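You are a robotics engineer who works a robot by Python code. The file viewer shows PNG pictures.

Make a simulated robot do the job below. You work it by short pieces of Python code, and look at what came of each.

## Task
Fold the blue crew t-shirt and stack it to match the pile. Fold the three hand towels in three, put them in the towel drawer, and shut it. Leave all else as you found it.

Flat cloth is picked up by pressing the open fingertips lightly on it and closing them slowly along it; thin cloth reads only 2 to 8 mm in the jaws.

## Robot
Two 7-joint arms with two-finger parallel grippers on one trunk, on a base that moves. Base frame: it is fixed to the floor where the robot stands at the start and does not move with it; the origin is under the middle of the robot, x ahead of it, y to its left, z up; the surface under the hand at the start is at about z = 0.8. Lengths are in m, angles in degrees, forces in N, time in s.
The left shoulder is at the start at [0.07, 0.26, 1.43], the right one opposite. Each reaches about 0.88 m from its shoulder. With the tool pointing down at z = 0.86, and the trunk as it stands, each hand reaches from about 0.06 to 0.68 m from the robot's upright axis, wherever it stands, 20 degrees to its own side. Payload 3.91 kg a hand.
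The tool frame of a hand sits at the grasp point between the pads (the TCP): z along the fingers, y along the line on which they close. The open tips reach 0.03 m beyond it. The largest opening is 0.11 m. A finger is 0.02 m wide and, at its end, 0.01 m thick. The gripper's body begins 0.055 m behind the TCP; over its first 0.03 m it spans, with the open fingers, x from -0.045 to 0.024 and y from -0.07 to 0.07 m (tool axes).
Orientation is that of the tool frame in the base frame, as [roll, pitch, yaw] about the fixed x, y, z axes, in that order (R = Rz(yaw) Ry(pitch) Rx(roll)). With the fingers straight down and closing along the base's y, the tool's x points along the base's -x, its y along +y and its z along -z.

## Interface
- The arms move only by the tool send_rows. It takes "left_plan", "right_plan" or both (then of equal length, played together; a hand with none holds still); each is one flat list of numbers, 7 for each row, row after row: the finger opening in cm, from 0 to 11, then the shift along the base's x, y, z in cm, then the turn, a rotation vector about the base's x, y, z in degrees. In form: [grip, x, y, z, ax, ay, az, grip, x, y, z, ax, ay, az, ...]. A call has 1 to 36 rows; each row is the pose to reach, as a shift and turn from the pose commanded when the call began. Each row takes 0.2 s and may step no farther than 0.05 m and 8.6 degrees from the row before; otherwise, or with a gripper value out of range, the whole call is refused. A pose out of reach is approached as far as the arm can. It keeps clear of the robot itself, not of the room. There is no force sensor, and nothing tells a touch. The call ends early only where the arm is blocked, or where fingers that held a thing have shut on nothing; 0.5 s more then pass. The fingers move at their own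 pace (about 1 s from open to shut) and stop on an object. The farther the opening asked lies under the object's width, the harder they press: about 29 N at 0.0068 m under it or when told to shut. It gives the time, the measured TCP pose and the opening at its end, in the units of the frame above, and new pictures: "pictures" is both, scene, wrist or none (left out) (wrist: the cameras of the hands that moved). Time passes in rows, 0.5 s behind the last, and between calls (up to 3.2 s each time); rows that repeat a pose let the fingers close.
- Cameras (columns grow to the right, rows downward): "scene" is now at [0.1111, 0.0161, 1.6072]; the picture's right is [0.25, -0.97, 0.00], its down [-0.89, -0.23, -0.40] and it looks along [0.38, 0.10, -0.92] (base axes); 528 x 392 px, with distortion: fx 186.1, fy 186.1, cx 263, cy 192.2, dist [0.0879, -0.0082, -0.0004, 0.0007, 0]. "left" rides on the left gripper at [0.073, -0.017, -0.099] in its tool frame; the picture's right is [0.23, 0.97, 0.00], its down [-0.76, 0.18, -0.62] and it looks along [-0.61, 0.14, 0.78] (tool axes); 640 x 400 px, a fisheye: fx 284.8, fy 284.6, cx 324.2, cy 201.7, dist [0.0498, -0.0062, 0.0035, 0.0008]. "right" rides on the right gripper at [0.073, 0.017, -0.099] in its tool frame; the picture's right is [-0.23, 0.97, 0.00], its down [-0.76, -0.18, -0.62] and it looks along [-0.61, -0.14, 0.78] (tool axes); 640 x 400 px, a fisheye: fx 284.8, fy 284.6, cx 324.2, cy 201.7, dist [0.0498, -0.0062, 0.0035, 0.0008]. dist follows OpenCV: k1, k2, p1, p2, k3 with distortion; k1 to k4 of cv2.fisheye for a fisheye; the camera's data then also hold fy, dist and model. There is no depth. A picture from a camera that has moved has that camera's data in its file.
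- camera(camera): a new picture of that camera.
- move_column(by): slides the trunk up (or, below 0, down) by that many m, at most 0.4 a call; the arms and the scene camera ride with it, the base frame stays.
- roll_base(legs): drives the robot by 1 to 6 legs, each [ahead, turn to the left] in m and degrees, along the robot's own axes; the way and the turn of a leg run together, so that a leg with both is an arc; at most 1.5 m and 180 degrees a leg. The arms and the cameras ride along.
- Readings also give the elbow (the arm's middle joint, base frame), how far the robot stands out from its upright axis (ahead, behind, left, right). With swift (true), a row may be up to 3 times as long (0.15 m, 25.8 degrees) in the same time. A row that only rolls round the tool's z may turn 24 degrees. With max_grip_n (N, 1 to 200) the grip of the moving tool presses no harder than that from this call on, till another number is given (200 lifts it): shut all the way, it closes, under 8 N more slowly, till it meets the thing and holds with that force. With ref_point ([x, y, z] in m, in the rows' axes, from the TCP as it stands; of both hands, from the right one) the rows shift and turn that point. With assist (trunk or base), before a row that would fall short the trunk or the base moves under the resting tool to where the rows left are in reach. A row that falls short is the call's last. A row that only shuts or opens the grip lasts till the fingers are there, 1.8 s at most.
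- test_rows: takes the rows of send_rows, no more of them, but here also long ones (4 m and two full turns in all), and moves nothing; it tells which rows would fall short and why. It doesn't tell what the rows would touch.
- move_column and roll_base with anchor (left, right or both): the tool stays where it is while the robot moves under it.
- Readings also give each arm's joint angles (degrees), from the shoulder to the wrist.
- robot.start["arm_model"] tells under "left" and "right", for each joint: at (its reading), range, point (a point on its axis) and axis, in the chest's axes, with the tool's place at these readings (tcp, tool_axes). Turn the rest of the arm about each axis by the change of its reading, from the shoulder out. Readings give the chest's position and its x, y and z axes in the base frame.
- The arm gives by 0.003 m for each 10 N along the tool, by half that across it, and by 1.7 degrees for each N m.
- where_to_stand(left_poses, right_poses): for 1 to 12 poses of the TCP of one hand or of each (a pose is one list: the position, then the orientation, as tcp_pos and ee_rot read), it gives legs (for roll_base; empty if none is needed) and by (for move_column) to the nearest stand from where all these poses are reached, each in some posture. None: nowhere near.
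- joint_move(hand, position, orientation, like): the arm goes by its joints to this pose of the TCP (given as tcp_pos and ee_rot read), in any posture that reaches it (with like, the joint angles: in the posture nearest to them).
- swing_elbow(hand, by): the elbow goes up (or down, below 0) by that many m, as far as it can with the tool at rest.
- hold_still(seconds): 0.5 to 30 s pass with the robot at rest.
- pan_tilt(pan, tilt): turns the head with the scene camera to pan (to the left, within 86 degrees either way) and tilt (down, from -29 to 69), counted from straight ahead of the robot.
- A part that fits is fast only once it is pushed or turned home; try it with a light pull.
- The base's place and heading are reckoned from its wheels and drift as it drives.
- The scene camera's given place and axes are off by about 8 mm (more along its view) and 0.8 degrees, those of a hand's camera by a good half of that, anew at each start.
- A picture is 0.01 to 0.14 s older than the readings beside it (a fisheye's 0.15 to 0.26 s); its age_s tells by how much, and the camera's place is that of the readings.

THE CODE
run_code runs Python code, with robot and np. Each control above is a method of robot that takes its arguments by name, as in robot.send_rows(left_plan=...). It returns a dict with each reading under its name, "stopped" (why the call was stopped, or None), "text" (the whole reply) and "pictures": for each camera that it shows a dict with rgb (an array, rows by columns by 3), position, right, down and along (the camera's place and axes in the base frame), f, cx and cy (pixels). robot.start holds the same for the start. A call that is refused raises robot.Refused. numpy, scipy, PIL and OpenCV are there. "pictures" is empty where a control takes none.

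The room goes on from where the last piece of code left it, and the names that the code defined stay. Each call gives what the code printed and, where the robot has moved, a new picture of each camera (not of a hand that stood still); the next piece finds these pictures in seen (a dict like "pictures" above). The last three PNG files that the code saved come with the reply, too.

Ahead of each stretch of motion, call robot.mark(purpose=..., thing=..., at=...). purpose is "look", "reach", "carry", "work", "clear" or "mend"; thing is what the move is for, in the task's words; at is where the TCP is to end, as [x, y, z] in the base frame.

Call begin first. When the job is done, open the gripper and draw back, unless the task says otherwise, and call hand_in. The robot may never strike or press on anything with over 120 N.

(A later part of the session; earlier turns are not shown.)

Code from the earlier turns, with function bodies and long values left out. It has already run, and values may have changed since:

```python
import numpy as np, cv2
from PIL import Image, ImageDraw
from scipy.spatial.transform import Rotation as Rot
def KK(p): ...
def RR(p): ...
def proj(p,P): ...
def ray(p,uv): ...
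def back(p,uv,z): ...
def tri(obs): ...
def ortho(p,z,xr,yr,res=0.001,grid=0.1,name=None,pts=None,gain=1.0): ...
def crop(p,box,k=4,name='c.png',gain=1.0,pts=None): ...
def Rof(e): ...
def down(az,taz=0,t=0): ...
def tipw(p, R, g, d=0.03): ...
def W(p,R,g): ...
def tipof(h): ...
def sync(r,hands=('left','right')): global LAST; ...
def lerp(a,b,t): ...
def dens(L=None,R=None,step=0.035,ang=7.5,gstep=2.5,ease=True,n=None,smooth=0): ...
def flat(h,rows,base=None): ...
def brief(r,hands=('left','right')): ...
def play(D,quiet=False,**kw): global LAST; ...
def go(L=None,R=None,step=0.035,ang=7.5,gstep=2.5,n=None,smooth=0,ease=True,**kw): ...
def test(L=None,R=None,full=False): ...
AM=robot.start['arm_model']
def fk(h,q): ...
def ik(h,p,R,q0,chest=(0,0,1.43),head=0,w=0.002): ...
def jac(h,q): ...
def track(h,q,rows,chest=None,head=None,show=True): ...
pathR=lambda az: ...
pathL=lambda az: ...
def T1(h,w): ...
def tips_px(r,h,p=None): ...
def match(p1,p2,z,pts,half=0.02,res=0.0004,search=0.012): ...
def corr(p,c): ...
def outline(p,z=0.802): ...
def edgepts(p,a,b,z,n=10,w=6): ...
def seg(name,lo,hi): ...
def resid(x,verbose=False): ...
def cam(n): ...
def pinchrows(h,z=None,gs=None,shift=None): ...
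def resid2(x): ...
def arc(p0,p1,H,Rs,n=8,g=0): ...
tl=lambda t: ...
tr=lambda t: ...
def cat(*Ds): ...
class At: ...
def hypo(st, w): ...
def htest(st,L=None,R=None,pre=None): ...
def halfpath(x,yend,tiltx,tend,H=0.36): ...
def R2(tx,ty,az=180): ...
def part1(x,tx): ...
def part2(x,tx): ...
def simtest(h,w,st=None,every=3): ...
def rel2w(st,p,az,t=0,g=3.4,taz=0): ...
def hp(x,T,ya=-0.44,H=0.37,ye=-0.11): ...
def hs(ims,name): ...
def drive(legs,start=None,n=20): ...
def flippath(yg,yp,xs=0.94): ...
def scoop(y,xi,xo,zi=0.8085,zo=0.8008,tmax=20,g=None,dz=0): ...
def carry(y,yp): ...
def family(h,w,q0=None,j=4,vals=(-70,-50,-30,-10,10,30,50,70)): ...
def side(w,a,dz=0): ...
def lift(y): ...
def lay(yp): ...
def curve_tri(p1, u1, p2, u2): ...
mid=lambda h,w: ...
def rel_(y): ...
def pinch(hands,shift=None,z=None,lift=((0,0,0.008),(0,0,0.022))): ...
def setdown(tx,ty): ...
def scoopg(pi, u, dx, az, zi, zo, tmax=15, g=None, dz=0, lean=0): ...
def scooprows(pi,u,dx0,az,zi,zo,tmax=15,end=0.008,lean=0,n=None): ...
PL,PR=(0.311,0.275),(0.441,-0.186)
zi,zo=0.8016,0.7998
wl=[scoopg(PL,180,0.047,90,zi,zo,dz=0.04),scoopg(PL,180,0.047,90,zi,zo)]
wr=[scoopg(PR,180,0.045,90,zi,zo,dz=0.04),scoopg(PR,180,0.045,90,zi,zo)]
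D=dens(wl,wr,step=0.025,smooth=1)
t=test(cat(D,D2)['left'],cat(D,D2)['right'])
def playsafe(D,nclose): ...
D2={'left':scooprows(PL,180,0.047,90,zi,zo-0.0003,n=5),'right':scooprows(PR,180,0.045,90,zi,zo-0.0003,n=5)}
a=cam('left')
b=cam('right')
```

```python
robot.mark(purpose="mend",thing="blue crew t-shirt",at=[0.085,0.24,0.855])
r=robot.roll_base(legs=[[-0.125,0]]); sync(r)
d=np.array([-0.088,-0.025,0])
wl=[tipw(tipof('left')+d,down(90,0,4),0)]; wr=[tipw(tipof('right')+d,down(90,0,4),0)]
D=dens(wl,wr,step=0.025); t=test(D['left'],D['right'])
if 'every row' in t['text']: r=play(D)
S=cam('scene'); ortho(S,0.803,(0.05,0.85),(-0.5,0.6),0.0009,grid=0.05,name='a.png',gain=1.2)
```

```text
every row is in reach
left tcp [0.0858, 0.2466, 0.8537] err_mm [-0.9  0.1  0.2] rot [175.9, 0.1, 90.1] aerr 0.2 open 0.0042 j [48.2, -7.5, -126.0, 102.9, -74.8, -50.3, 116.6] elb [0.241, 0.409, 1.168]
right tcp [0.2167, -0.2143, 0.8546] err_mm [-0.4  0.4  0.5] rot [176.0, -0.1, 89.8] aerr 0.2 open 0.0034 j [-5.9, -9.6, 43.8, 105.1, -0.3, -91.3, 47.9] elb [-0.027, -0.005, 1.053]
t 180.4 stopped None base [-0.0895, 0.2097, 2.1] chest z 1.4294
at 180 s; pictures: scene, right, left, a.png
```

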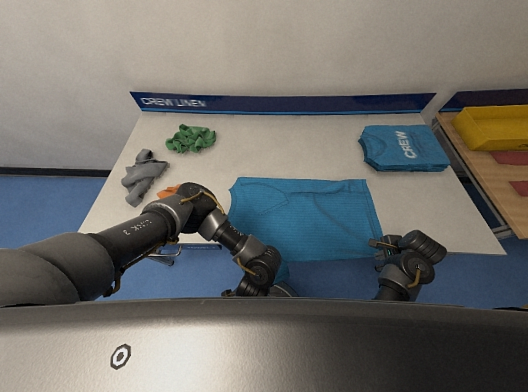

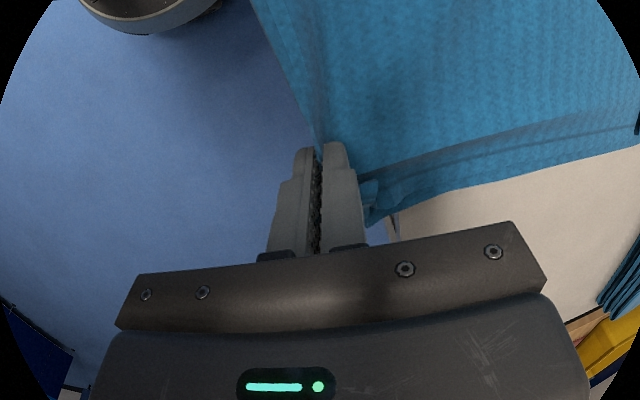

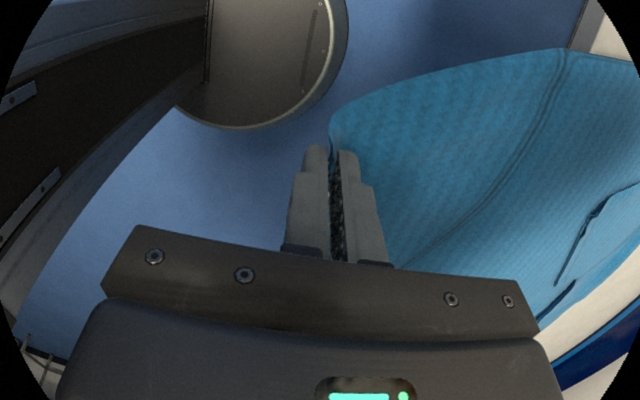

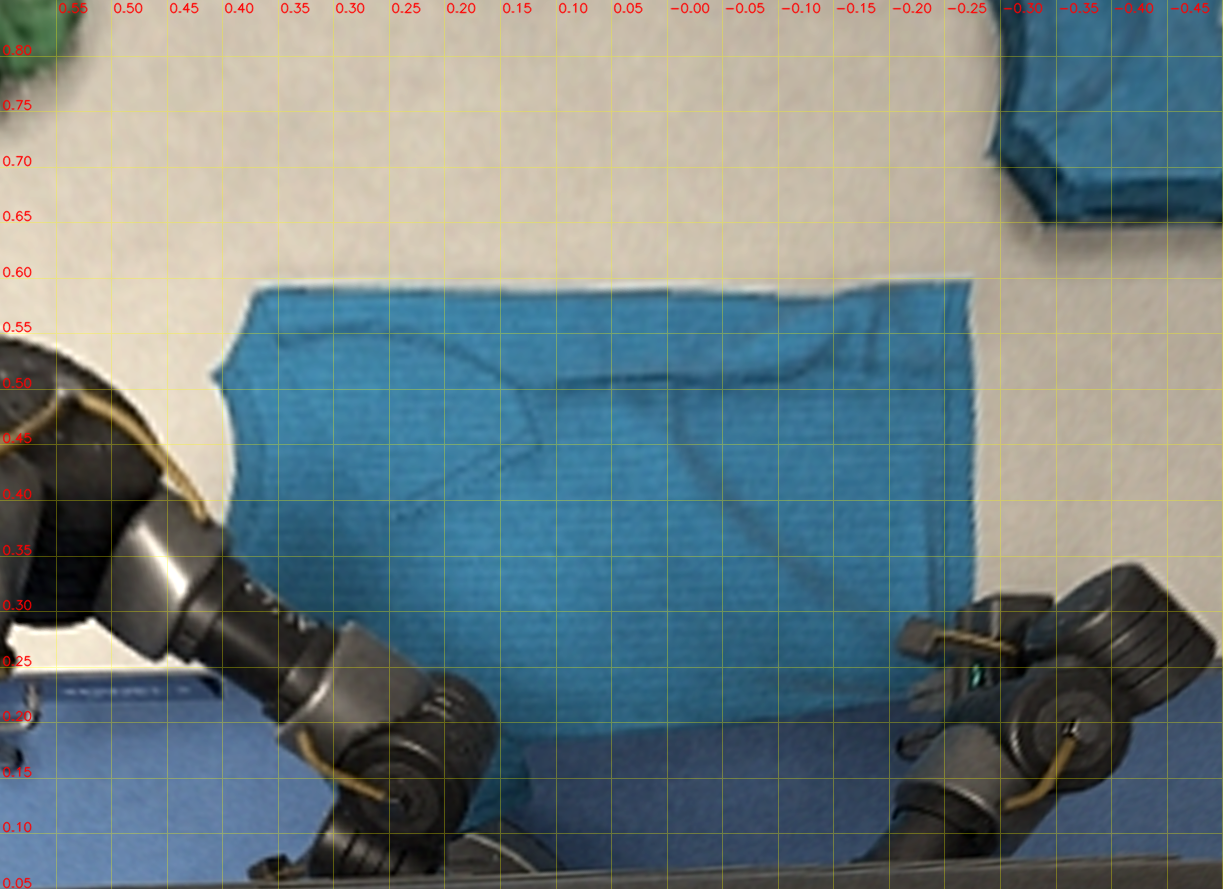

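```python
tl=lambda t:down(90,0,np.interp(t,[0,0.25,0.5,0.7,1],[4,10,18,10,-5]))
tr=lambda t:down(90,0,np.interp(t,[0,0.4,1],[4,0,-18]))
wl=arc(tipof('left'),[0.506,0.247,0.822],0.17,tl); wr=arc(tipof('right'),[0.395,-0.214,0.820],0.065,tr)
D=dens(wl,wr,step=0.032); t=test(D['left'],D['right']); print(len(D['left']))
if 'every row' in t['text']:
    robot.mark(purpose="mend",thing="blue crew t-shirt",at=list(wl[-1][0]))
    r=play(D)
    S=cam('scene'); ortho(S,0.807,(0.15,0.85),(-0.5,0.6),0.0009,grid=0.05,name='a.png',gain=1.2)
```

```text
left hand would fall short: row 19, 20 (row 19: joint 2, 3 at its end (1 is at the shoulder); short by 0.029 m and 3.0 degrees; the last pose is in reach with the trunk moved by -0.15 m; with assist the robot looks for a place from which the rows are in reach)
20
at 181 s; pictures: scene
```

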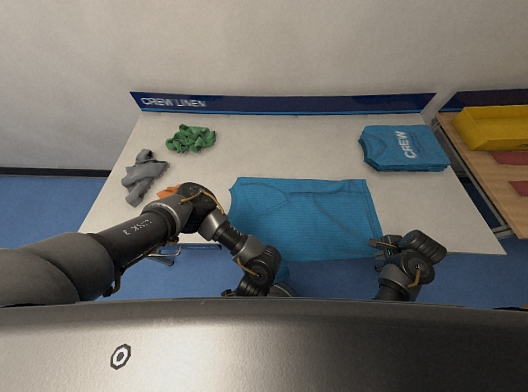

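```python
robot.mark(purpose="mend",thing="blue crew t-shirt",at=list(wl[-1][0]))
r=go(wl[:5],wr[:5],step=0.032,quiet=True)
r=robot.roll_base(legs=[[0.09,0]],anchor='both'); sync(r); brief(r)
D=dens(wl[5:],wr[5:],step=0.03); t=test(D['left'],D['right'])
if 'every row' in t['text']:
    r=play(D)
S=cam('scene'); ortho(S,0.807,(0.15,0.85),(-0.5,0.6),0.0009,grid=0.05,name='a.png',gain=1.2)
```

```text
left tcp [0.3697, 0.2462, 1.0094] err_mm [0. 0. 0.] rot [166.7, -0.1, 89.9] aerr 0.0 open 0.0042 j [84.8, -7.5, -122.0, 113.3, -69.5, -28.5, 118.9] elb [0.434, 0.413, 1.379]
right tcp [0.3422, -0.2148, 0.9105] err_mm [0. 0. 0.] rot [-173.3, -0.3, 89.8] aerr 0.0 open 0.0034 j [-2.4, 2.2, 29.8, 105.8, 0.8, -110.7, 61.3] elb [0.091, -0.073, 1.051]
t 186.9 stopped None base [0.0008, 0.2131, 1.9] chest z 1.4293
every row is in reach
left tcp [0.5078, 0.2475, 0.8518] err_mm [-0.8  0.5 -0.1] rot [-175.1, 0.1, 89.8] aerr 0.2 open 0.0042 j [64.9, -13.8, -128.8, 37.8, -53.3, 11.9, 60.4] elb [0.385, 0.373, 1.259]
right tcp [0.4038, -0.2137, 0.8491] err_mm [-0.5  0.3  0.6] rot [-162.4, 0.0, 90.0] aerr 0.4 open 0.0034 j [9.1, 9.4, 18.7, 77.1, 0.8, -105.5, 70.2] elb [0.169, -0.113, 1.068]
t 189.2 stopped None base [0.0006, 0.2131, 1.9] chest z 1.4301
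at 189 s; pictures: scene, right, left, a.png
```

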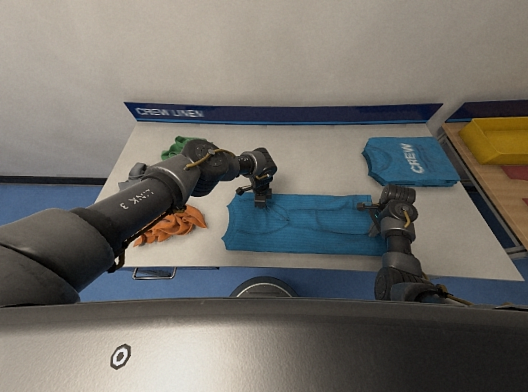

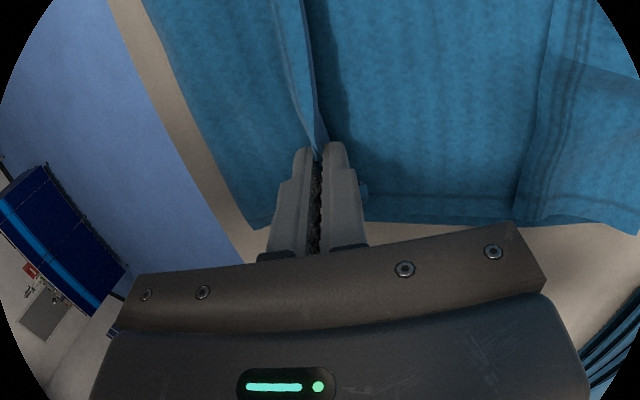

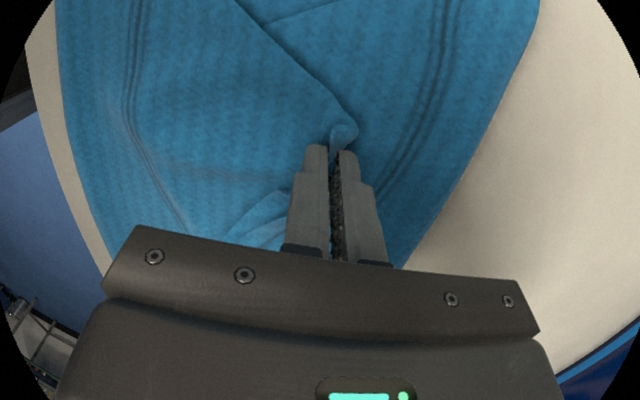

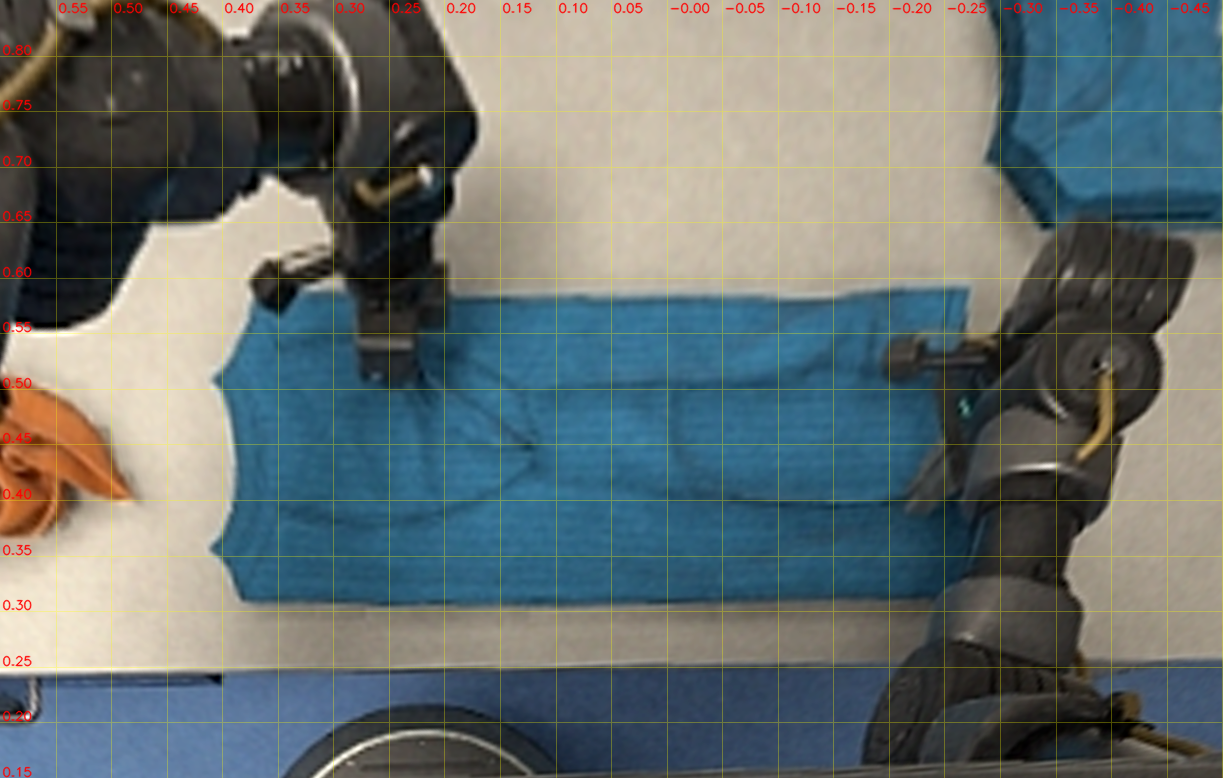

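```python
wl=[tipw([0.508,0.247,0.822],down(90,0,-4),3.2),tipw([0.515,0.247,0.820],down(90,0,2),4.2),tipw([0.562,0.247,0.820],down(90,0,8),4.2),tipw([0.54,0.26,0.90],down(90,0,8),3.6)]
wr=[tipw([0.398,-0.214,0.820],down(90,0,-14),3.2),tipw([0.408,-0.214,0.816],down(90,0,0),4.2),tipw([0.462,-0.214,0.816],down(90,0,3),4.2),tipw([0.46,-0.24,0.89],down(90,0,3),3.6)]
D=dens(wl,wr,step=0.02,gstep=1.3); t=test(D['left'],D['right'])
if 'every row' in t['text']:
    robot.mark(purpose="clear",thing="blue crew t-shirt",at=list(wl[-1][0]))
    r=play(D)
S=cam('scene'); ortho(S,0.807,(0.15,0.85),(-0.5,0.6),0.0009,grid=0.05,name='a.png',gain=1.2)
b=cam('right'); ortho(b,0.808,(0.27,0.65),(-0.33,-0.12),0.0004,grid=0.05,name='b.png',gain=1.4)
```

```text
every row is in reach
left tcp [0.5357, 0.2599, 0.93] err_mm [-0.1 -0.1  0.3] rot [172.0, -0.2, 90.0] aerr 0.2 open 0.0378 j [72.7, -1.5, -113.0, 65.9, -59.7, -14.4, 66.7] elb [0.42, 0.45, 1.305]
right tcp [0.458, -0.2398, 0.9199] err_mm [-0.4  0.2 -0.1] rot [176.9, 0.0, 90.0] aerr 0.1 open 0.0354 j [11.1, 4.9, 30.7, 92.0, 0.5, -101.2, 60.4] elb [0.179, -0.088, 1.065]
t 192.7 stopped None base [0.0006, 0.2131, 1.9] chest z 1.4288
at 193 s; pictures: scene, right, left, a.png, b.png
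```

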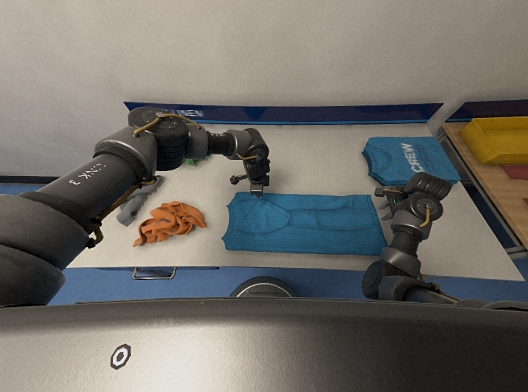

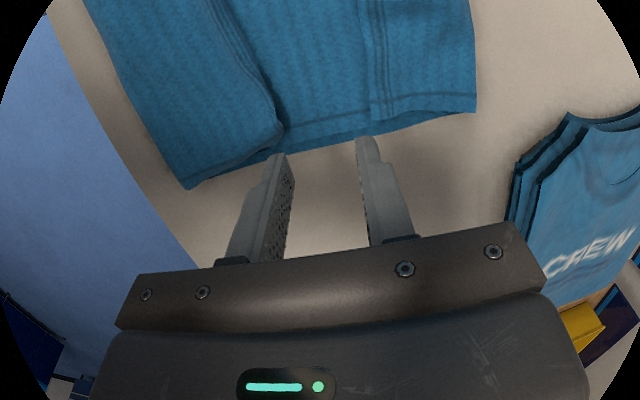

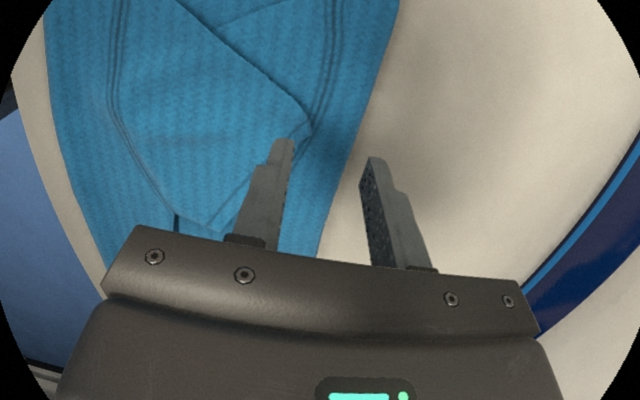

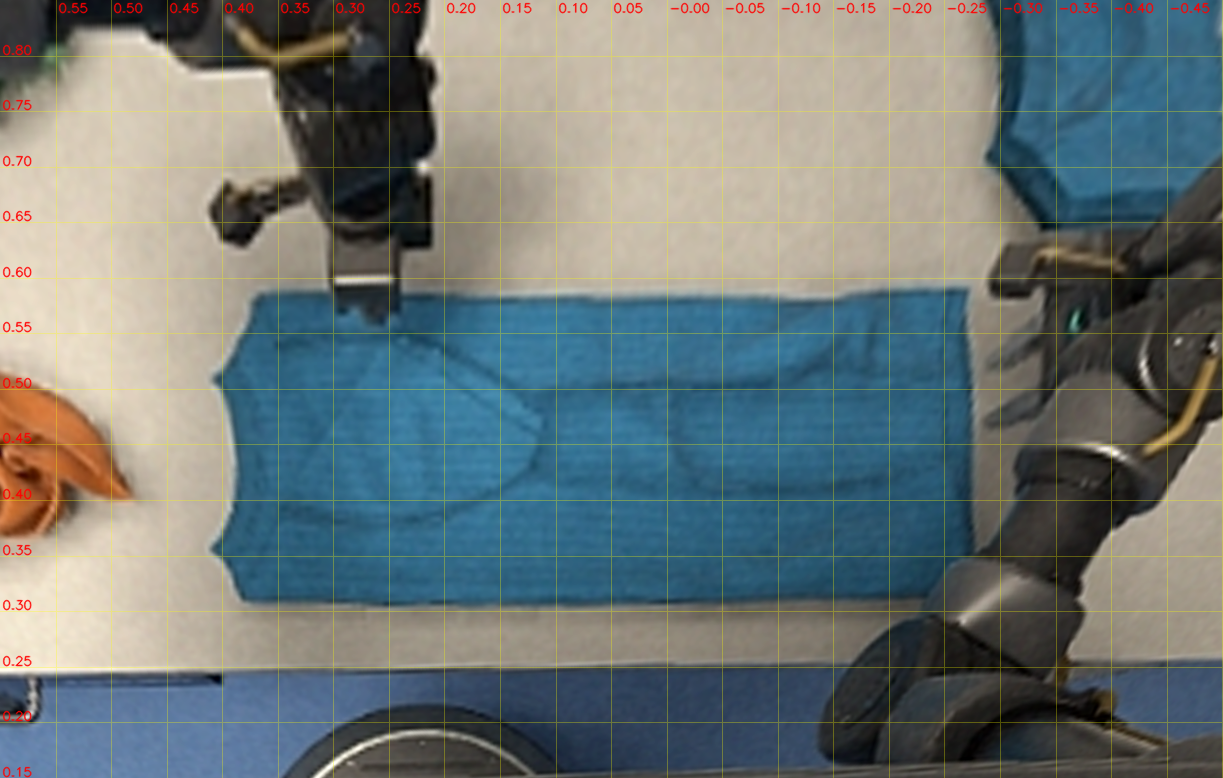

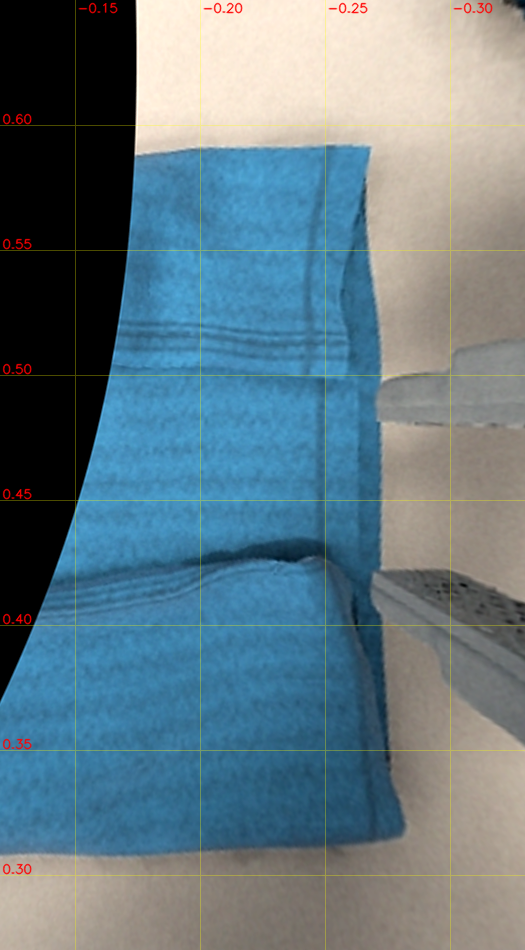

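```python
def hp2(x,T,ya=-0.735,H=0.33,ye=-0.36,lean=0):
    yf=ye-0.272; P_=(x,-0.238)
    return [scoopg(P_,270,0.05,180,0.804,0.80,dz=0.04,lean=lean),scoopg(P_,270,0.05,180,0.804,0.80,lean=lean),scoopg(P_,270,0.012,180,0.804,0.80,lean=lean),tipw([x,-0.33,0.85],R2(*T[0]),0),tipw([x,-0.55,0.93],R2(*T[1]),0),tipw([x,ya,0.8+H],R2(*T[2]),0),
            tipw([x,yf-0.04,1.075],R2(*T[2]),0),tipw([x,yf+0.14,0.98],R2(*T[3]),0),tipw([x,ye,0.835],R2(*T[4]),0),tipw([x,ye+0.07,0.825],R2(T[4][0],0),4)]
def bestq(h,w,st,j2=None):
    pass
TL=((8,0),(15,-25),(20,-48),(15,-30),(10,-25)); TR=((8,0),(20,-15),(30,-30),(28,-15),(12,-8))
for st in ((0.14,-0.08,-45,0),(0.10,-0.08,-45,0),(0.12,-0.05,-45,0),(0.10,-0.10,-38,0),(0.13,-0.03,-50,0)):
    print(st)
    for h,w,q0 in (('left',hp2(0.567,TL),[5,0,0,95,0,-90,50]),('right',hp2(0.33,TR),[0,5,-50,100,-20,-90,20])):
        qs=[]; q=q0
        for p,R,g in w:
            q,ep,er,P=ik(h,p,R,q,chest=(st[0],st[1],1.43),head=st[2]); qs.append((q.round(0).astype(int).tolist(),round(ep,3),round(er)))
        for i in (1,2,4,5,6,8,9): print('  ',h,i,qs[i])
```

```text
(0.14, -0.08, -45, 0)
   left 1 ([7, 0, -18, 82, 1, -93, 61], np.float64(0.0), 0)
   left 2 ([11, 2, -24, 76, 2, -100, 66], np.float64(0.0), 0)
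   left 4 ([30, -11, -36, 65, 10, -69, 77], np.float64(0.0), 0)
   left 5 ([58, -21, -44, 41, -2, -51, 109], np.float64(0.0), 0)
   left 6 ([46, -11, -50, 62, 1, -56, 109], np.float64(0.0), 0)
   left 8 ([9, 10, -32, 88, -18, -63, 100], np.float64(0.0), 0)
   left 9 ([10, 6, -27, 87, -22, -90, 94], np.float64(0.0), 0)
   right 1 ([-5, -2, -41, 92, -18, -90, 14], np.float64(0.0), 0)
   right 2 ([-11, -11, -24, 90, -23, -91, 1], np.float64(0.0), 0)
   right 4 ([-2, -3, 1, 113, -32, -86, -17], np.float64(0.0), 0)
   right 5 ([28, -17, 35, 117, -21, -99, -70], np.float64(0.0), 0)
   right 6 ([15, -21, 31, 122, -23, -91, -65], np.float64(0.0), 0)
   right 8 ([2, 15, -55, 105, -1, -83, 12], np.float64(0.0), 0)
   right 9 ([-4, 8, -51, 103, -3, -82, 10], np.float64(0.0), 0)
(0.1, -0.08, -45, 0)
   left 1 ([11, 0, -13, 77, 0, -92, 57], np.float64(0.0), 0)
   left 2 ([15, 2, -20, 72, 2, -98, 61], np.float64(0.0), 0)
   left 4 ([32, -12, -29, 61, 8, -66, 72], np.float64(0.0), 0)
   left 5 ([60, -21, -37, 35, -1, -47, 102], np.float64(0.0), 0)
   left 6 ([46, -11, -42, 58, 0, -53, 101], np.float64(0.0), 0)
   left 8 ([9, 8, -22, 85, -22, -62, 92], np.float64(0.0), 0)
   left 9 ([12, 6, -22, 83, -24, -88, 90], np.float64(0.0), 0)
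   right 1 ([0, -6, -41, 85, -18, -89, 14], np.float64(0.0), 0)
   right 2 ([-5, -13, -26, 83, -23, -90, 4], np.float64(0.0), 0)
   right 4 ([3, 1, -7, 108, -32, -85, -7], np.float64(0.0), 0)
   right 5 ([28, -14, 30, 112, -29, -96, -55], np.float64(0.0), 0)
   right 6 ([15, -13, 19, 117, -30, -89, -45], np.float64(0.0), 0)
   right 8 ([6, 10, -53, 99, -7, -84, 15], np.float64(0.0), 0)
   right 9 ([0, 4, -50, 97, -9, -82, 14], np.float64(0.0), 0)
(0.12, -0.05, -45, 0)
   left 1 ([13, -2, -17, 74, 2, -91, 60], np.float64(0.0), 0)
   left 2 ([17, 0, -23, 68, 3, -98, 64], np.float64(0.0), 0)
   left 4 ([36, -15, -31, 52, 9, -63, 75], np.float64(0.0), 0)
   left 5 ([69, -21, -61, 26, -17, -37, 137], np.float64(0.016), 1)
   left 6 ([60, -11, -66, 46, -15, -45, 140], np.float64(0.0), 0)
   left 8 ([32, 20, -63, 80, -32, -51, 142], np.float64(0.0), 0)
   left 9 ([36, 12, -54, 68, -75, -64, 164], np.float64(0.0), 0)
   right 1 ([-2, -4, -36, 89, -19, -90, 9], np.float64(0.0), 0)
   right 2 ([-7, -13, -20, 87, -23, -92, -2], np.float64(0.0), 0)
   right 4 ([3, -3, 3, 107, -34, -85, -17], np.float64(0.0), 0)
   right 5 ([33, -14, 38, 110, -32, -97, -60], np.float64(0.0), 0)
   right 6 ([20, -17, 32, 115, -34, -90, -54], np.float64(0.0), 0)
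   right 8 ([2, 11, -46, 101, -6, -83, 7], np.float64(0.0), 0)
   right 9 ([-4, 5, -42, 100, -8, -82, 5], np.float64(0.0), 0)
(0.1, -0.1, -38, 0)
   left 1 ([13, -2, -18, 74, -1, -91, 57], np.float64(0.0), 0)
   left 2 ([17, 0, -25, 68, 1, -97, 61], np.float64(0.0), 0)
   left 4 ([33, -16, -32, 56, 7, -64, 71], np.float64(0.0), 0)
   left 5 ([69, -21, -67, 32, -22, -37, 144], np.float64(0.012), 1)
   left 6 ([61, -10, -72, 51, -20, -44, 146], np.float64(0.0), 0)
   left 8 ([39, 22, -76, 80, -33, -45, 149], np.float64(0.0), 0)
   left 9 ([45, 14, -74, 70, -71, -51, 170], np.float64(0.0), 0)
   right 1 ([-3, -3, -41, 90, -15, -89, 18], np.float64(0.0), 0)
   right 2 ([-8, -12, -24, 88, -22, -89, 7], np.float64(0.0), 0)
   right 4 ([-3, 3, -4, 115, -28, -86, -8], np.float64(0.0), 0)
   right 5 ([23, -12, 31, 122, -12, -100, -67], np.float64(0.0), 0)
   right 6 ([9, -13, 23, 126, -16, -91, -57], np.float64(0.0), 0)
   right 8 ([5, 14, -56, 103, -6, -85, 24], np.float64(0.0), 0)
   right 9 ([-1, 8, -53, 101, -7, -82, 23], np.float64(0.0), 0)
(0.13, -0.03, -50, 0)
   left 1 ([11, -1, -15, 76, 3, -92, 62], np.float64(0.0), 0)
   left 2 ([15, 1, -21, 71, 4, -99, 65], np.float64(0.0), 0)
   left 4 ([35, -12, -30, 55, 10, -64, 77], np.float64(0.0), 0)
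   left 5 ([69, -21, -53, 20, -12, -38, 128], np.float64(0.007), 0)
   left 6 ([56, -8, -58, 49, -10, -50, 131], np.float64(0.0), 0)
   left 8 ([22, 18, -47, 83, -27, -57, 128], np.float64(0.0), 0)
   left 9 ([16, 6, -23, 79, -43, -88, 114], np.float64(0.0), 0)
   right 1 ([-1, -5, -35, 87, -20, -90, 6], np.float64(0.0), 0)
   right 2 ([-5, -13, -20, 85, -25, -93, -5], np.float64(0.0), 0)
   right 4 ([7, -3, 2, 102, -36, -84, -18], np.float64(0.0), 0)
   right 5 ([36, -13, 36, 101, -41, -94, -51], np.float64(0.0), 0)
   right 6 ([23, -15, 29, 108, -42, -88, -46], np.float64(0.0), 0)
   right 8 ([3, 8, -42, 99, -11, -82, 4], np.float64(0.0), 0)
   right 9 ([-4, 2, -39, 98, -13, -82, 2], np.float64(0.0), 0)
at 193 s; pictures: none, as the robot has not moved
```

```python
import inspect, os
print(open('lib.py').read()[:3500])
import types
names=[k for k,v in globals().items() if isinstance(v,types.FunctionType)]
print(names)
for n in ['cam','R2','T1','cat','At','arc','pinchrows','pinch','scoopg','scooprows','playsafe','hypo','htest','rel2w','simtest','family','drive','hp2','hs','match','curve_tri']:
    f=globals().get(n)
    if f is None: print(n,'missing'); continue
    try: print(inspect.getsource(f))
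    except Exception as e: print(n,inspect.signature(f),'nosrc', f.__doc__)
```

```text
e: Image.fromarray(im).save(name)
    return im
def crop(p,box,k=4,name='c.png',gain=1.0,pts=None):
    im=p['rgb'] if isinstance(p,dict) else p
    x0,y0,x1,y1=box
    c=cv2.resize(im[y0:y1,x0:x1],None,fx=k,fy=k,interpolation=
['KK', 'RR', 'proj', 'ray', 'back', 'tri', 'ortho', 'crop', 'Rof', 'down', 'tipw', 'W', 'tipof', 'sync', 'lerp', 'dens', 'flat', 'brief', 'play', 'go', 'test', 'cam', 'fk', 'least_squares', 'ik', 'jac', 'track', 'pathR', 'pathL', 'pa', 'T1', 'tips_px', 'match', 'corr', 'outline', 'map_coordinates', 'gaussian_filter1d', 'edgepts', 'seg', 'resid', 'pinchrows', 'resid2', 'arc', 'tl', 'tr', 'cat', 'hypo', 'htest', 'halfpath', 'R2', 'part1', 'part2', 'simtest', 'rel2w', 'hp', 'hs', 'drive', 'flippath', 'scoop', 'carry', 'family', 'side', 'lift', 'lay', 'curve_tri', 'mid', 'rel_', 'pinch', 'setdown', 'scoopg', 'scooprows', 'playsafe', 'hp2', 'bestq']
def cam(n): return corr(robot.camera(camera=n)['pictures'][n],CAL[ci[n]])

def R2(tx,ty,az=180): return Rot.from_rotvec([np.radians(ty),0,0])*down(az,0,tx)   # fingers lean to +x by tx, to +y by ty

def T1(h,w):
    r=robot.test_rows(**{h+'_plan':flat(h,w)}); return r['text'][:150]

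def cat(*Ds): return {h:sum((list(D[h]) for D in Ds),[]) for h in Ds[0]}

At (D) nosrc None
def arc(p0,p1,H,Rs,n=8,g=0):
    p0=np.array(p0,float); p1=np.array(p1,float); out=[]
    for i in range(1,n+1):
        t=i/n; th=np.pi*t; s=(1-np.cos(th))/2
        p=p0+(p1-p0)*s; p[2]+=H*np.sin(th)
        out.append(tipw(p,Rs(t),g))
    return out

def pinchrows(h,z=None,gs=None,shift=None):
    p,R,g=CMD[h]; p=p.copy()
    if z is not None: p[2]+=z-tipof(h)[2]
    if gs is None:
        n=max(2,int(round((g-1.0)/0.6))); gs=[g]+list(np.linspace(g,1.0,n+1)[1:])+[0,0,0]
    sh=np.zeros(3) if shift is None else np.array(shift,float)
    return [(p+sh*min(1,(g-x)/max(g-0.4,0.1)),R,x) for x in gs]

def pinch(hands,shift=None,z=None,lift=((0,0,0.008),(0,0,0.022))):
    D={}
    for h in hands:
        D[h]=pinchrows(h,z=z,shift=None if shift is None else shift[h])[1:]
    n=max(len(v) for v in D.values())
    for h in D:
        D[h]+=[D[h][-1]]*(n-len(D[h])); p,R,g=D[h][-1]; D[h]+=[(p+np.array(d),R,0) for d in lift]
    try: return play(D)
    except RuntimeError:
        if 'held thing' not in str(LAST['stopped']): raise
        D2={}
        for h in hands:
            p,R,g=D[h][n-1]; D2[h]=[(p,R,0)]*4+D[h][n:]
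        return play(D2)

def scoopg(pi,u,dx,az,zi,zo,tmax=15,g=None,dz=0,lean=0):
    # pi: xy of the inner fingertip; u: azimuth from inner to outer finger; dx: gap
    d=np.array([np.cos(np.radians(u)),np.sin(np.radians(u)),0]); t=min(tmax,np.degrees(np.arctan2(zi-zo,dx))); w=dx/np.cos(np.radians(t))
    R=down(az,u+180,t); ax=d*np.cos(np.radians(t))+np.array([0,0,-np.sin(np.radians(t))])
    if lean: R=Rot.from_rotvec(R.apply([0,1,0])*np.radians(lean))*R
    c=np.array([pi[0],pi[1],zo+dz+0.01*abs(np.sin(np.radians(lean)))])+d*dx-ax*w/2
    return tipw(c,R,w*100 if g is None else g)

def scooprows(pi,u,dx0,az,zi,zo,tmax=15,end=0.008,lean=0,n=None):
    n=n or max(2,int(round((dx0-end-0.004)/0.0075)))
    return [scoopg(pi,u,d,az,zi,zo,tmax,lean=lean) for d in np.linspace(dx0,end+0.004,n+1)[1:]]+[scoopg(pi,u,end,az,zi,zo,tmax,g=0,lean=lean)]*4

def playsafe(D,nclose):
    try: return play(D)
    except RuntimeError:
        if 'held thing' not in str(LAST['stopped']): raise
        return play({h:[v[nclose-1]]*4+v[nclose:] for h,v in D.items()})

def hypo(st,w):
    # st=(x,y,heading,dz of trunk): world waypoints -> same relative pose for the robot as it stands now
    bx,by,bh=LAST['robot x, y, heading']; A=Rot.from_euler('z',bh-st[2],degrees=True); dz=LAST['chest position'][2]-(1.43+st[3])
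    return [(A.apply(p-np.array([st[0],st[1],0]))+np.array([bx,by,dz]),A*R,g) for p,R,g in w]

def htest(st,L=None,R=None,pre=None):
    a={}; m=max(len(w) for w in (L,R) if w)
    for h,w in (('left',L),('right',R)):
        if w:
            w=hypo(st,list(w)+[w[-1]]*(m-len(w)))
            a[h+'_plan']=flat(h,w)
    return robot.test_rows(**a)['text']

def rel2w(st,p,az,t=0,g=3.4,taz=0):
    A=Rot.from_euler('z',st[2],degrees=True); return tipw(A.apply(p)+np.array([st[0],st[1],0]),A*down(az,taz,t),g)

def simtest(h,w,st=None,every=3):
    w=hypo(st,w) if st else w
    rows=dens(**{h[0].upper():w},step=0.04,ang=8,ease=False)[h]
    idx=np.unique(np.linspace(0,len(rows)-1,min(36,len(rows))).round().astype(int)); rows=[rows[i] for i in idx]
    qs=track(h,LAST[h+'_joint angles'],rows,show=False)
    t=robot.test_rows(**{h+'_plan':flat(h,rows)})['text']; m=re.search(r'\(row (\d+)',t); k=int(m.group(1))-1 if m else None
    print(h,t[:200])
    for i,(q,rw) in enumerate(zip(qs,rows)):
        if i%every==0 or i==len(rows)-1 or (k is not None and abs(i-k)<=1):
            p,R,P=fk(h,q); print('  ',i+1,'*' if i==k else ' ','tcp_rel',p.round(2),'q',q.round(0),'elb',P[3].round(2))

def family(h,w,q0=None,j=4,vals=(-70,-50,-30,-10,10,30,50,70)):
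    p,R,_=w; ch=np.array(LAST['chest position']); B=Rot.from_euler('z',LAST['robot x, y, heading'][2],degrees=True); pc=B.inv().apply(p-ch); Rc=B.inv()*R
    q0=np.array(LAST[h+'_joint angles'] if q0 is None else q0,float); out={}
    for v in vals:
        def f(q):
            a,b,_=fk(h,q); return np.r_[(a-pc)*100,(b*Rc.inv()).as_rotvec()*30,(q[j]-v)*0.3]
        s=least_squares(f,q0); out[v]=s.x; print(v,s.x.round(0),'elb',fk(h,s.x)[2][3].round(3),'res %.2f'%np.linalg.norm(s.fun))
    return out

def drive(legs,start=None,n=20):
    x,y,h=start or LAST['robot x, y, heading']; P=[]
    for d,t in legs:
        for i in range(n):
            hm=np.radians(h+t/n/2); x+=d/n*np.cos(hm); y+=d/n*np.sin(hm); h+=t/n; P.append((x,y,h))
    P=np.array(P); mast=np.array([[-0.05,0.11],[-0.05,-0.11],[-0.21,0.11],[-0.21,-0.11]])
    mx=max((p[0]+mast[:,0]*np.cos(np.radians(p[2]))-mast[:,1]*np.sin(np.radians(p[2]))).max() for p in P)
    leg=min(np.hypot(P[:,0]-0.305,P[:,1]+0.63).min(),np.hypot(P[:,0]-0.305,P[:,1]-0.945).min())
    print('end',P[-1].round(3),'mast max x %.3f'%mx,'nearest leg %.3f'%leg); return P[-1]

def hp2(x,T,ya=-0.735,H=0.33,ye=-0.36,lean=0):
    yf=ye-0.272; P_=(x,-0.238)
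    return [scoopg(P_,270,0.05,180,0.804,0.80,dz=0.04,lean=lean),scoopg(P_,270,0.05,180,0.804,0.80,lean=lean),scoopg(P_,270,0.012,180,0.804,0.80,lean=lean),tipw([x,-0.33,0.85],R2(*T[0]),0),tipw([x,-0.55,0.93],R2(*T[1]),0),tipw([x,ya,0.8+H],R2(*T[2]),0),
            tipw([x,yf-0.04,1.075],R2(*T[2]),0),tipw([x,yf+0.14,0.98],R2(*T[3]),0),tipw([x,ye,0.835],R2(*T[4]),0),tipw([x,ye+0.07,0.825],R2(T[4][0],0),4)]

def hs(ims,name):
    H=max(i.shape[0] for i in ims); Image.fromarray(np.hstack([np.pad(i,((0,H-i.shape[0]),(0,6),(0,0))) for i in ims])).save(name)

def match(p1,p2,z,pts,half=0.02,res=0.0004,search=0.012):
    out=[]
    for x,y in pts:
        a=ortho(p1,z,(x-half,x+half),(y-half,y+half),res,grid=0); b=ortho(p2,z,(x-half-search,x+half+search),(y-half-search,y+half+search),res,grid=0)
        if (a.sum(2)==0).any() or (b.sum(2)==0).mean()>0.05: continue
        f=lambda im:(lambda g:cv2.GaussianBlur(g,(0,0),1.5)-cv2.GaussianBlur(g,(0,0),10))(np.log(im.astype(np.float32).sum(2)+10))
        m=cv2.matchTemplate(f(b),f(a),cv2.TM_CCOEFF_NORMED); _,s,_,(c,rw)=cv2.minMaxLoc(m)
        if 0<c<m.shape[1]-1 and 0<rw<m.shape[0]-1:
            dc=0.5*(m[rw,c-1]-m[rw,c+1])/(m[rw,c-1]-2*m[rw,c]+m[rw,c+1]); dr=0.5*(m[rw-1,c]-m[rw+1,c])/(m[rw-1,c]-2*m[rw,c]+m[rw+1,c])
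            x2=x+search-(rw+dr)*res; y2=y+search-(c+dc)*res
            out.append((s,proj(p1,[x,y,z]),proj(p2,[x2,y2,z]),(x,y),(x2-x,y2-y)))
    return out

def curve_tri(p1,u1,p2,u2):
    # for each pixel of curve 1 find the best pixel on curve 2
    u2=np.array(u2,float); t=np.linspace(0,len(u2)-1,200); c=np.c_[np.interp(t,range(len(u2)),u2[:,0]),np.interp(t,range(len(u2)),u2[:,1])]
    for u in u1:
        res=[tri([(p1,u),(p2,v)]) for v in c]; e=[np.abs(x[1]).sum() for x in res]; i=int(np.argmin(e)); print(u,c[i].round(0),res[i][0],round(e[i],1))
at 193 s; pictures: none, as the robot has not moved
```

```python
S=cam('scene'); print(LAST['text'][:1500])
Image.fromarray(cv2.resize(S['rgb'],None,fx=2,fy=2,interpolation=cv2.INTER_CUBIC)).save('a.png')
o=ortho(S,0.805,(0.2,1.1),(-0.75,1.05),0.0015,grid=0.1,name='b.png')
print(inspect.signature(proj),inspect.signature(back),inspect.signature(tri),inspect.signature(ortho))
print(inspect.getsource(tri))
```

```text
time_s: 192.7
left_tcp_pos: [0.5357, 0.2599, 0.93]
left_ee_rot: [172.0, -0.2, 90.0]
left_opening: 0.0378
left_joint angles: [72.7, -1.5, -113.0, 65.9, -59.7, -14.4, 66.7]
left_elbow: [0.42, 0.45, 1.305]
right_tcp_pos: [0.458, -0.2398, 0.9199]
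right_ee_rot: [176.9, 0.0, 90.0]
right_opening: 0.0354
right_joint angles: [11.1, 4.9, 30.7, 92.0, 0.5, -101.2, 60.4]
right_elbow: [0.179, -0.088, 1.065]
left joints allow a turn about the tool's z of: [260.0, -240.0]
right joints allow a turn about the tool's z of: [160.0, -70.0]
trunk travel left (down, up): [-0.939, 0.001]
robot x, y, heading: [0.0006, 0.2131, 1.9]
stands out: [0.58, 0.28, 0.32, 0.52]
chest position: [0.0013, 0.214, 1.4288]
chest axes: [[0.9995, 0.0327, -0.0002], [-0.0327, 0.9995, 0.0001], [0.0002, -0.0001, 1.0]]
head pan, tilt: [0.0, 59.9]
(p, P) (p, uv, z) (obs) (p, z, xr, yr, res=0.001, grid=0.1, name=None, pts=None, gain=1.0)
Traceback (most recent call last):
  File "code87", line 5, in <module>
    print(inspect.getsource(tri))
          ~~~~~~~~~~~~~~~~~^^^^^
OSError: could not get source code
at 193 s; pictures: a.png, b.png
```

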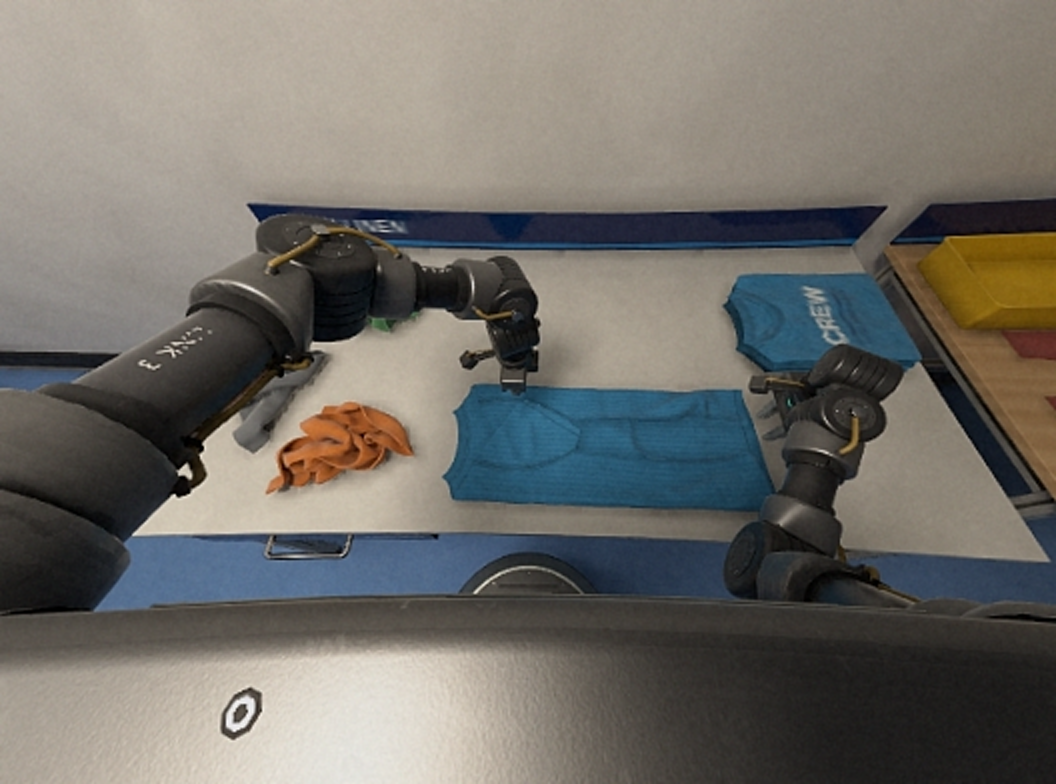

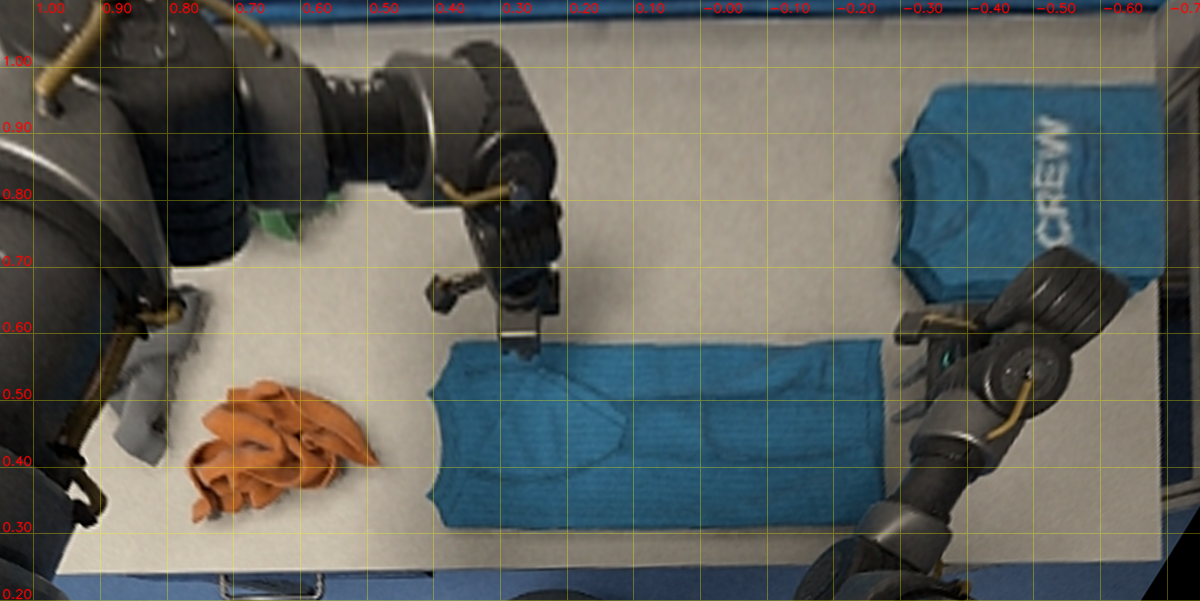

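```python
TL=((8,0),(15,-25),(20,-48),(15,-30),(10,-25)); TR=((8,0),(20,-15),(30,-30),(28,-15),(12,-8))
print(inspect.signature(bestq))
for st in [(0.14,-0.08,-45,0),(0.14,-0.06,-48,0),(0.12,-0.08,-40,0)]:
    print('==',st)
    for h,x,T,q in (('left',0.567,TL,[10,0,-18,80,0,-92,60]),('right',0.335,TR,LAST['right_joint angles'])):
        for w in hp2(x,T):
            q,e,a,P=ik(h,w[0],w[1],q,chest=(st[0],st[1],1.43),head=st[2])
            print(h,w[0].round(3),q.round(0),'e %.3f %.1f'%(e,a))
print(np.array(AM['left']['range']).T, np.array(AM['right']['range']).T)
```

```text
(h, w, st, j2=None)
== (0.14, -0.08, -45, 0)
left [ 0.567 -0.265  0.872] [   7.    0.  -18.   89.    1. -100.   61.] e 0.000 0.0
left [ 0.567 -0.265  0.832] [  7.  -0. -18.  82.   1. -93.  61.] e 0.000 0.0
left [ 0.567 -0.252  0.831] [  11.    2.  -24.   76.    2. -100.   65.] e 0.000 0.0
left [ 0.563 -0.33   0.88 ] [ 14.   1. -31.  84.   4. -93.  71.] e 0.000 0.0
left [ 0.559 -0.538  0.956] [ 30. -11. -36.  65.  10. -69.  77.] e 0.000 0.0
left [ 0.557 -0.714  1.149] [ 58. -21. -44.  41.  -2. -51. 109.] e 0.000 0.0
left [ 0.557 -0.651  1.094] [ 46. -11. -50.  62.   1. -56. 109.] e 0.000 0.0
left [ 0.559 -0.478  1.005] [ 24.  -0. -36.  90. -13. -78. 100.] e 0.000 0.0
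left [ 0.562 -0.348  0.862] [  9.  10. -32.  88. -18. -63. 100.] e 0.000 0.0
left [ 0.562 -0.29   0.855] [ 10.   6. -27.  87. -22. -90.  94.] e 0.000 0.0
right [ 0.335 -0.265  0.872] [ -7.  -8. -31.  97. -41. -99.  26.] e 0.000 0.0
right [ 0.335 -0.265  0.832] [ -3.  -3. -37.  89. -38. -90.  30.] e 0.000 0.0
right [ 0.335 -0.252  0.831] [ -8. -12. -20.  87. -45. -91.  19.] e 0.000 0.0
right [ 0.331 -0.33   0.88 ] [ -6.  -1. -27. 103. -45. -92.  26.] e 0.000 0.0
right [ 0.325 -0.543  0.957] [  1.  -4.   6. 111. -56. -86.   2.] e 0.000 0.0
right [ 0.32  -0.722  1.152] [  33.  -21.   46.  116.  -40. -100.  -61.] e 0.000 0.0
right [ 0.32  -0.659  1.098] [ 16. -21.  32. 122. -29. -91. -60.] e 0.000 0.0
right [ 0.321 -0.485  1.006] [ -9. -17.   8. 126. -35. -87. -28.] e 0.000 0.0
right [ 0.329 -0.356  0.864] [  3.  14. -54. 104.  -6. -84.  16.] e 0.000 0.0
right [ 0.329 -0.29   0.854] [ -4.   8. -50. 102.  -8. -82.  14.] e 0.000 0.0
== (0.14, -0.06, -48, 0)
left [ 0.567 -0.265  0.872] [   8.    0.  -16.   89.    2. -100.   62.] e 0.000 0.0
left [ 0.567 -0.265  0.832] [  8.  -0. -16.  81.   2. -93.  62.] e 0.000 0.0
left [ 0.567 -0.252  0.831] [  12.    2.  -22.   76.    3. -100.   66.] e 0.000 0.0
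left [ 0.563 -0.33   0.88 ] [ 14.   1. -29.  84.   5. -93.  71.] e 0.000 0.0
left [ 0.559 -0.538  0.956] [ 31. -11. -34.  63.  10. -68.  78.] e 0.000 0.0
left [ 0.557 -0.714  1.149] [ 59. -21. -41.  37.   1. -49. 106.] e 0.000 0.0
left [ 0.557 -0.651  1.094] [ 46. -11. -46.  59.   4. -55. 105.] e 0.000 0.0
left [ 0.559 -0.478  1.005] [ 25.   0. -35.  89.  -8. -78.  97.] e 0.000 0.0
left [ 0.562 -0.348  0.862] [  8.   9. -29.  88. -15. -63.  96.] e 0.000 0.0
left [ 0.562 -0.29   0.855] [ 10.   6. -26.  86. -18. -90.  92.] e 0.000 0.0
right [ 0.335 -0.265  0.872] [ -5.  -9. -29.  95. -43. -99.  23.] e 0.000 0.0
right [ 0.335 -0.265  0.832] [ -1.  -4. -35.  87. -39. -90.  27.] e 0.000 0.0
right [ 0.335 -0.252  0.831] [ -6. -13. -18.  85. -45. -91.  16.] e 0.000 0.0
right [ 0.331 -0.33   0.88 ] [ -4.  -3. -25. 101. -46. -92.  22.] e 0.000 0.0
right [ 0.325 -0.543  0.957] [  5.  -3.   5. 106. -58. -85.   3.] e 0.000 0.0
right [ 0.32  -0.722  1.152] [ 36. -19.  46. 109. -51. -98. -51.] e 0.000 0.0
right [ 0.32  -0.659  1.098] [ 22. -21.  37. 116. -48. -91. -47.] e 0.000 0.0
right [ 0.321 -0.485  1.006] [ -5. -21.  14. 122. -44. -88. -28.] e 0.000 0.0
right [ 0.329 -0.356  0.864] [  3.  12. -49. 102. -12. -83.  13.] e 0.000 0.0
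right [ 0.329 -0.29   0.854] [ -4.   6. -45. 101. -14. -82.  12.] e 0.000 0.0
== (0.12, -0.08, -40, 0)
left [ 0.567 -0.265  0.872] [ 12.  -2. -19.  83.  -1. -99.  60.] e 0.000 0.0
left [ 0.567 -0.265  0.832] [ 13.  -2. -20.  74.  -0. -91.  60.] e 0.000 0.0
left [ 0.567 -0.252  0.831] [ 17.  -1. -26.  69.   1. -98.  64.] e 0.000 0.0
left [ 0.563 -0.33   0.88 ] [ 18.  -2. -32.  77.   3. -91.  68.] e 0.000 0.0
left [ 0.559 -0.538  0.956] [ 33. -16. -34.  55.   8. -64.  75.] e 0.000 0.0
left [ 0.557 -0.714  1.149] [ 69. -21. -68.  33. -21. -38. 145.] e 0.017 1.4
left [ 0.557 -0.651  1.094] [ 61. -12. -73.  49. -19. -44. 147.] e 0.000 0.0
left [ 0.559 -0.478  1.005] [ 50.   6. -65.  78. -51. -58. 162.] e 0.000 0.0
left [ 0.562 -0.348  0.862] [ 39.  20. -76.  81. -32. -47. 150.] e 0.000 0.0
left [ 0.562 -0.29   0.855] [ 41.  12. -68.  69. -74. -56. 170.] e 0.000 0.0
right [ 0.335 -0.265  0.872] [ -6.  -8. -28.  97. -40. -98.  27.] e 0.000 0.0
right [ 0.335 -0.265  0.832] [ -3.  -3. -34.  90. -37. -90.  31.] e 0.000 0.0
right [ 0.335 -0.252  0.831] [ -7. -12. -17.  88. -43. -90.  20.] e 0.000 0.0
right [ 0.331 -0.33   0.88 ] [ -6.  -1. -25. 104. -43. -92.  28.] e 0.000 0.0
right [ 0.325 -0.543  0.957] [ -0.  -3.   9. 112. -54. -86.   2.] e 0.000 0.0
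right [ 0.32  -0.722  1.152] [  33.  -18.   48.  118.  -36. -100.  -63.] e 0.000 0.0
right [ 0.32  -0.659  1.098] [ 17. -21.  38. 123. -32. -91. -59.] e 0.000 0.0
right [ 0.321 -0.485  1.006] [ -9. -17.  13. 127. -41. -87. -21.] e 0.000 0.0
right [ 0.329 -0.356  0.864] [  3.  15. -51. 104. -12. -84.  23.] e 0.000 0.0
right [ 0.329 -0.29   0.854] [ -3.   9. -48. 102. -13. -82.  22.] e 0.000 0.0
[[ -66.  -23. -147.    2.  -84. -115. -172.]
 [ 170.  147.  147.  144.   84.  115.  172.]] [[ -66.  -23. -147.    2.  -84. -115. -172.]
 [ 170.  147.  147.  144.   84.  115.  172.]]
at 193 s; pictures: none, as the robot has not moved
```

```python
ST=(0.14,-0.07,-46,0)
wl=hypo(ST,[tipw([0.567,-0.265,0.92],down(180),5)])[0]; wr=hypo(ST,[tipw([0.335,-0.265,0.89],down(180),5)])[0]
print(wl[0],wl[1].as_euler('xyz',degrees=True),wr[0])
ch=np.array(LAST['chest position']); hd=LAST['robot x, y, heading'][2]
q1,e,a,_=ik('left',wl[0],wl[1],[10,0,-18,80,0,-92,60],chest=ch,head=hd); print(q1.round(0),e,a)
q0=np.array(LAST['left_joint angles']); B=Rot.from_euler('z',hd,degrees=True)
for t in np.linspace(0,1,7):
    p,R,P=fk('left',q0+(q1-q0)*t); print((B.apply(p)+ch).round(3),(B*R).apply([0,0,1]).round(2))
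simtest('right',[wr])
```

```text
[0.4316 0.3992 0.9488] [-180.     0.  -132.1] [0.276  0.2271 0.9188]
[   7.   -1.  -15.  104.    2. -111.   59.] 3.4614303321769604e-06 0.00011575484743158983
[0.535 0.259 0.931] [ 0.14  0.   -0.99]
[0.505 0.136 0.943] [ 0.25 -0.31 -0.92]
[0.51  0.076 0.992] [ 0.41 -0.45 -0.79]
[0.538 0.095 1.031] [ 0.55 -0.39 -0.74]
[0.553 0.178 1.03 ] [ 0.56 -0.2  -0.81]
[0.521 0.292 0.993] [ 0.35 -0.02 -0.94]
[0.432 0.399 0.949] [ 0.  0. -1.]
right right hand would fall short: row 18 (row 18: the arm would meet the robot's body; short by 0.016 m and 4.0 degrees; another posture of the arm reaches the last pose; with assist the robot looks for a 
   1   tcp_rel [ 0.43 -0.44 -0.51] q [   9.    3.   29.   96.   -2. -102.   57.] elb [ 0.15 -0.29 -0.37]
   4   tcp_rel [ 0.4  -0.36 -0.51] q [   2.   -3.   24.  105.  -10. -104.   47.] elb [ 0.11 -0.25 -0.38]
   7   tcp_rel [ 0.38 -0.29 -0.51] q [  -4.   -7.   16.  112.  -18. -105.   39.] elb [ 0.08 -0.22 -0.38]
   10   tcp_rel [ 0.35 -0.21 -0.51] q [  -9.   -9.    4.  115.  -26. -106.   34.] elb [ 0.04 -0.21 -0.37]
   13   tcp_rel [ 0.32 -0.13 -0.51] q [ -11.   -9.   -8.  114.  -34. -107.   32.] elb [ 0.03 -0.2  -0.37]
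   16   tcp_rel [ 0.29 -0.05 -0.51] q [ -10.   -9.  -21.  110.  -41. -108.   29.] elb [ 0.04 -0.19 -0.37]
   17   tcp_rel [ 0.28 -0.02 -0.51] q [  -9.  -10.  -26.  108.  -43. -109.   28.] elb [ 0.04 -0.18 -0.37]
   18 * tcp_rel [ 0.27  0.   -0.51] q [  -8.  -11.  -30.  105.  -46. -109.   27.] elb [ 0.05 -0.17 -0.37]
at 193 s; pictures: scene
```

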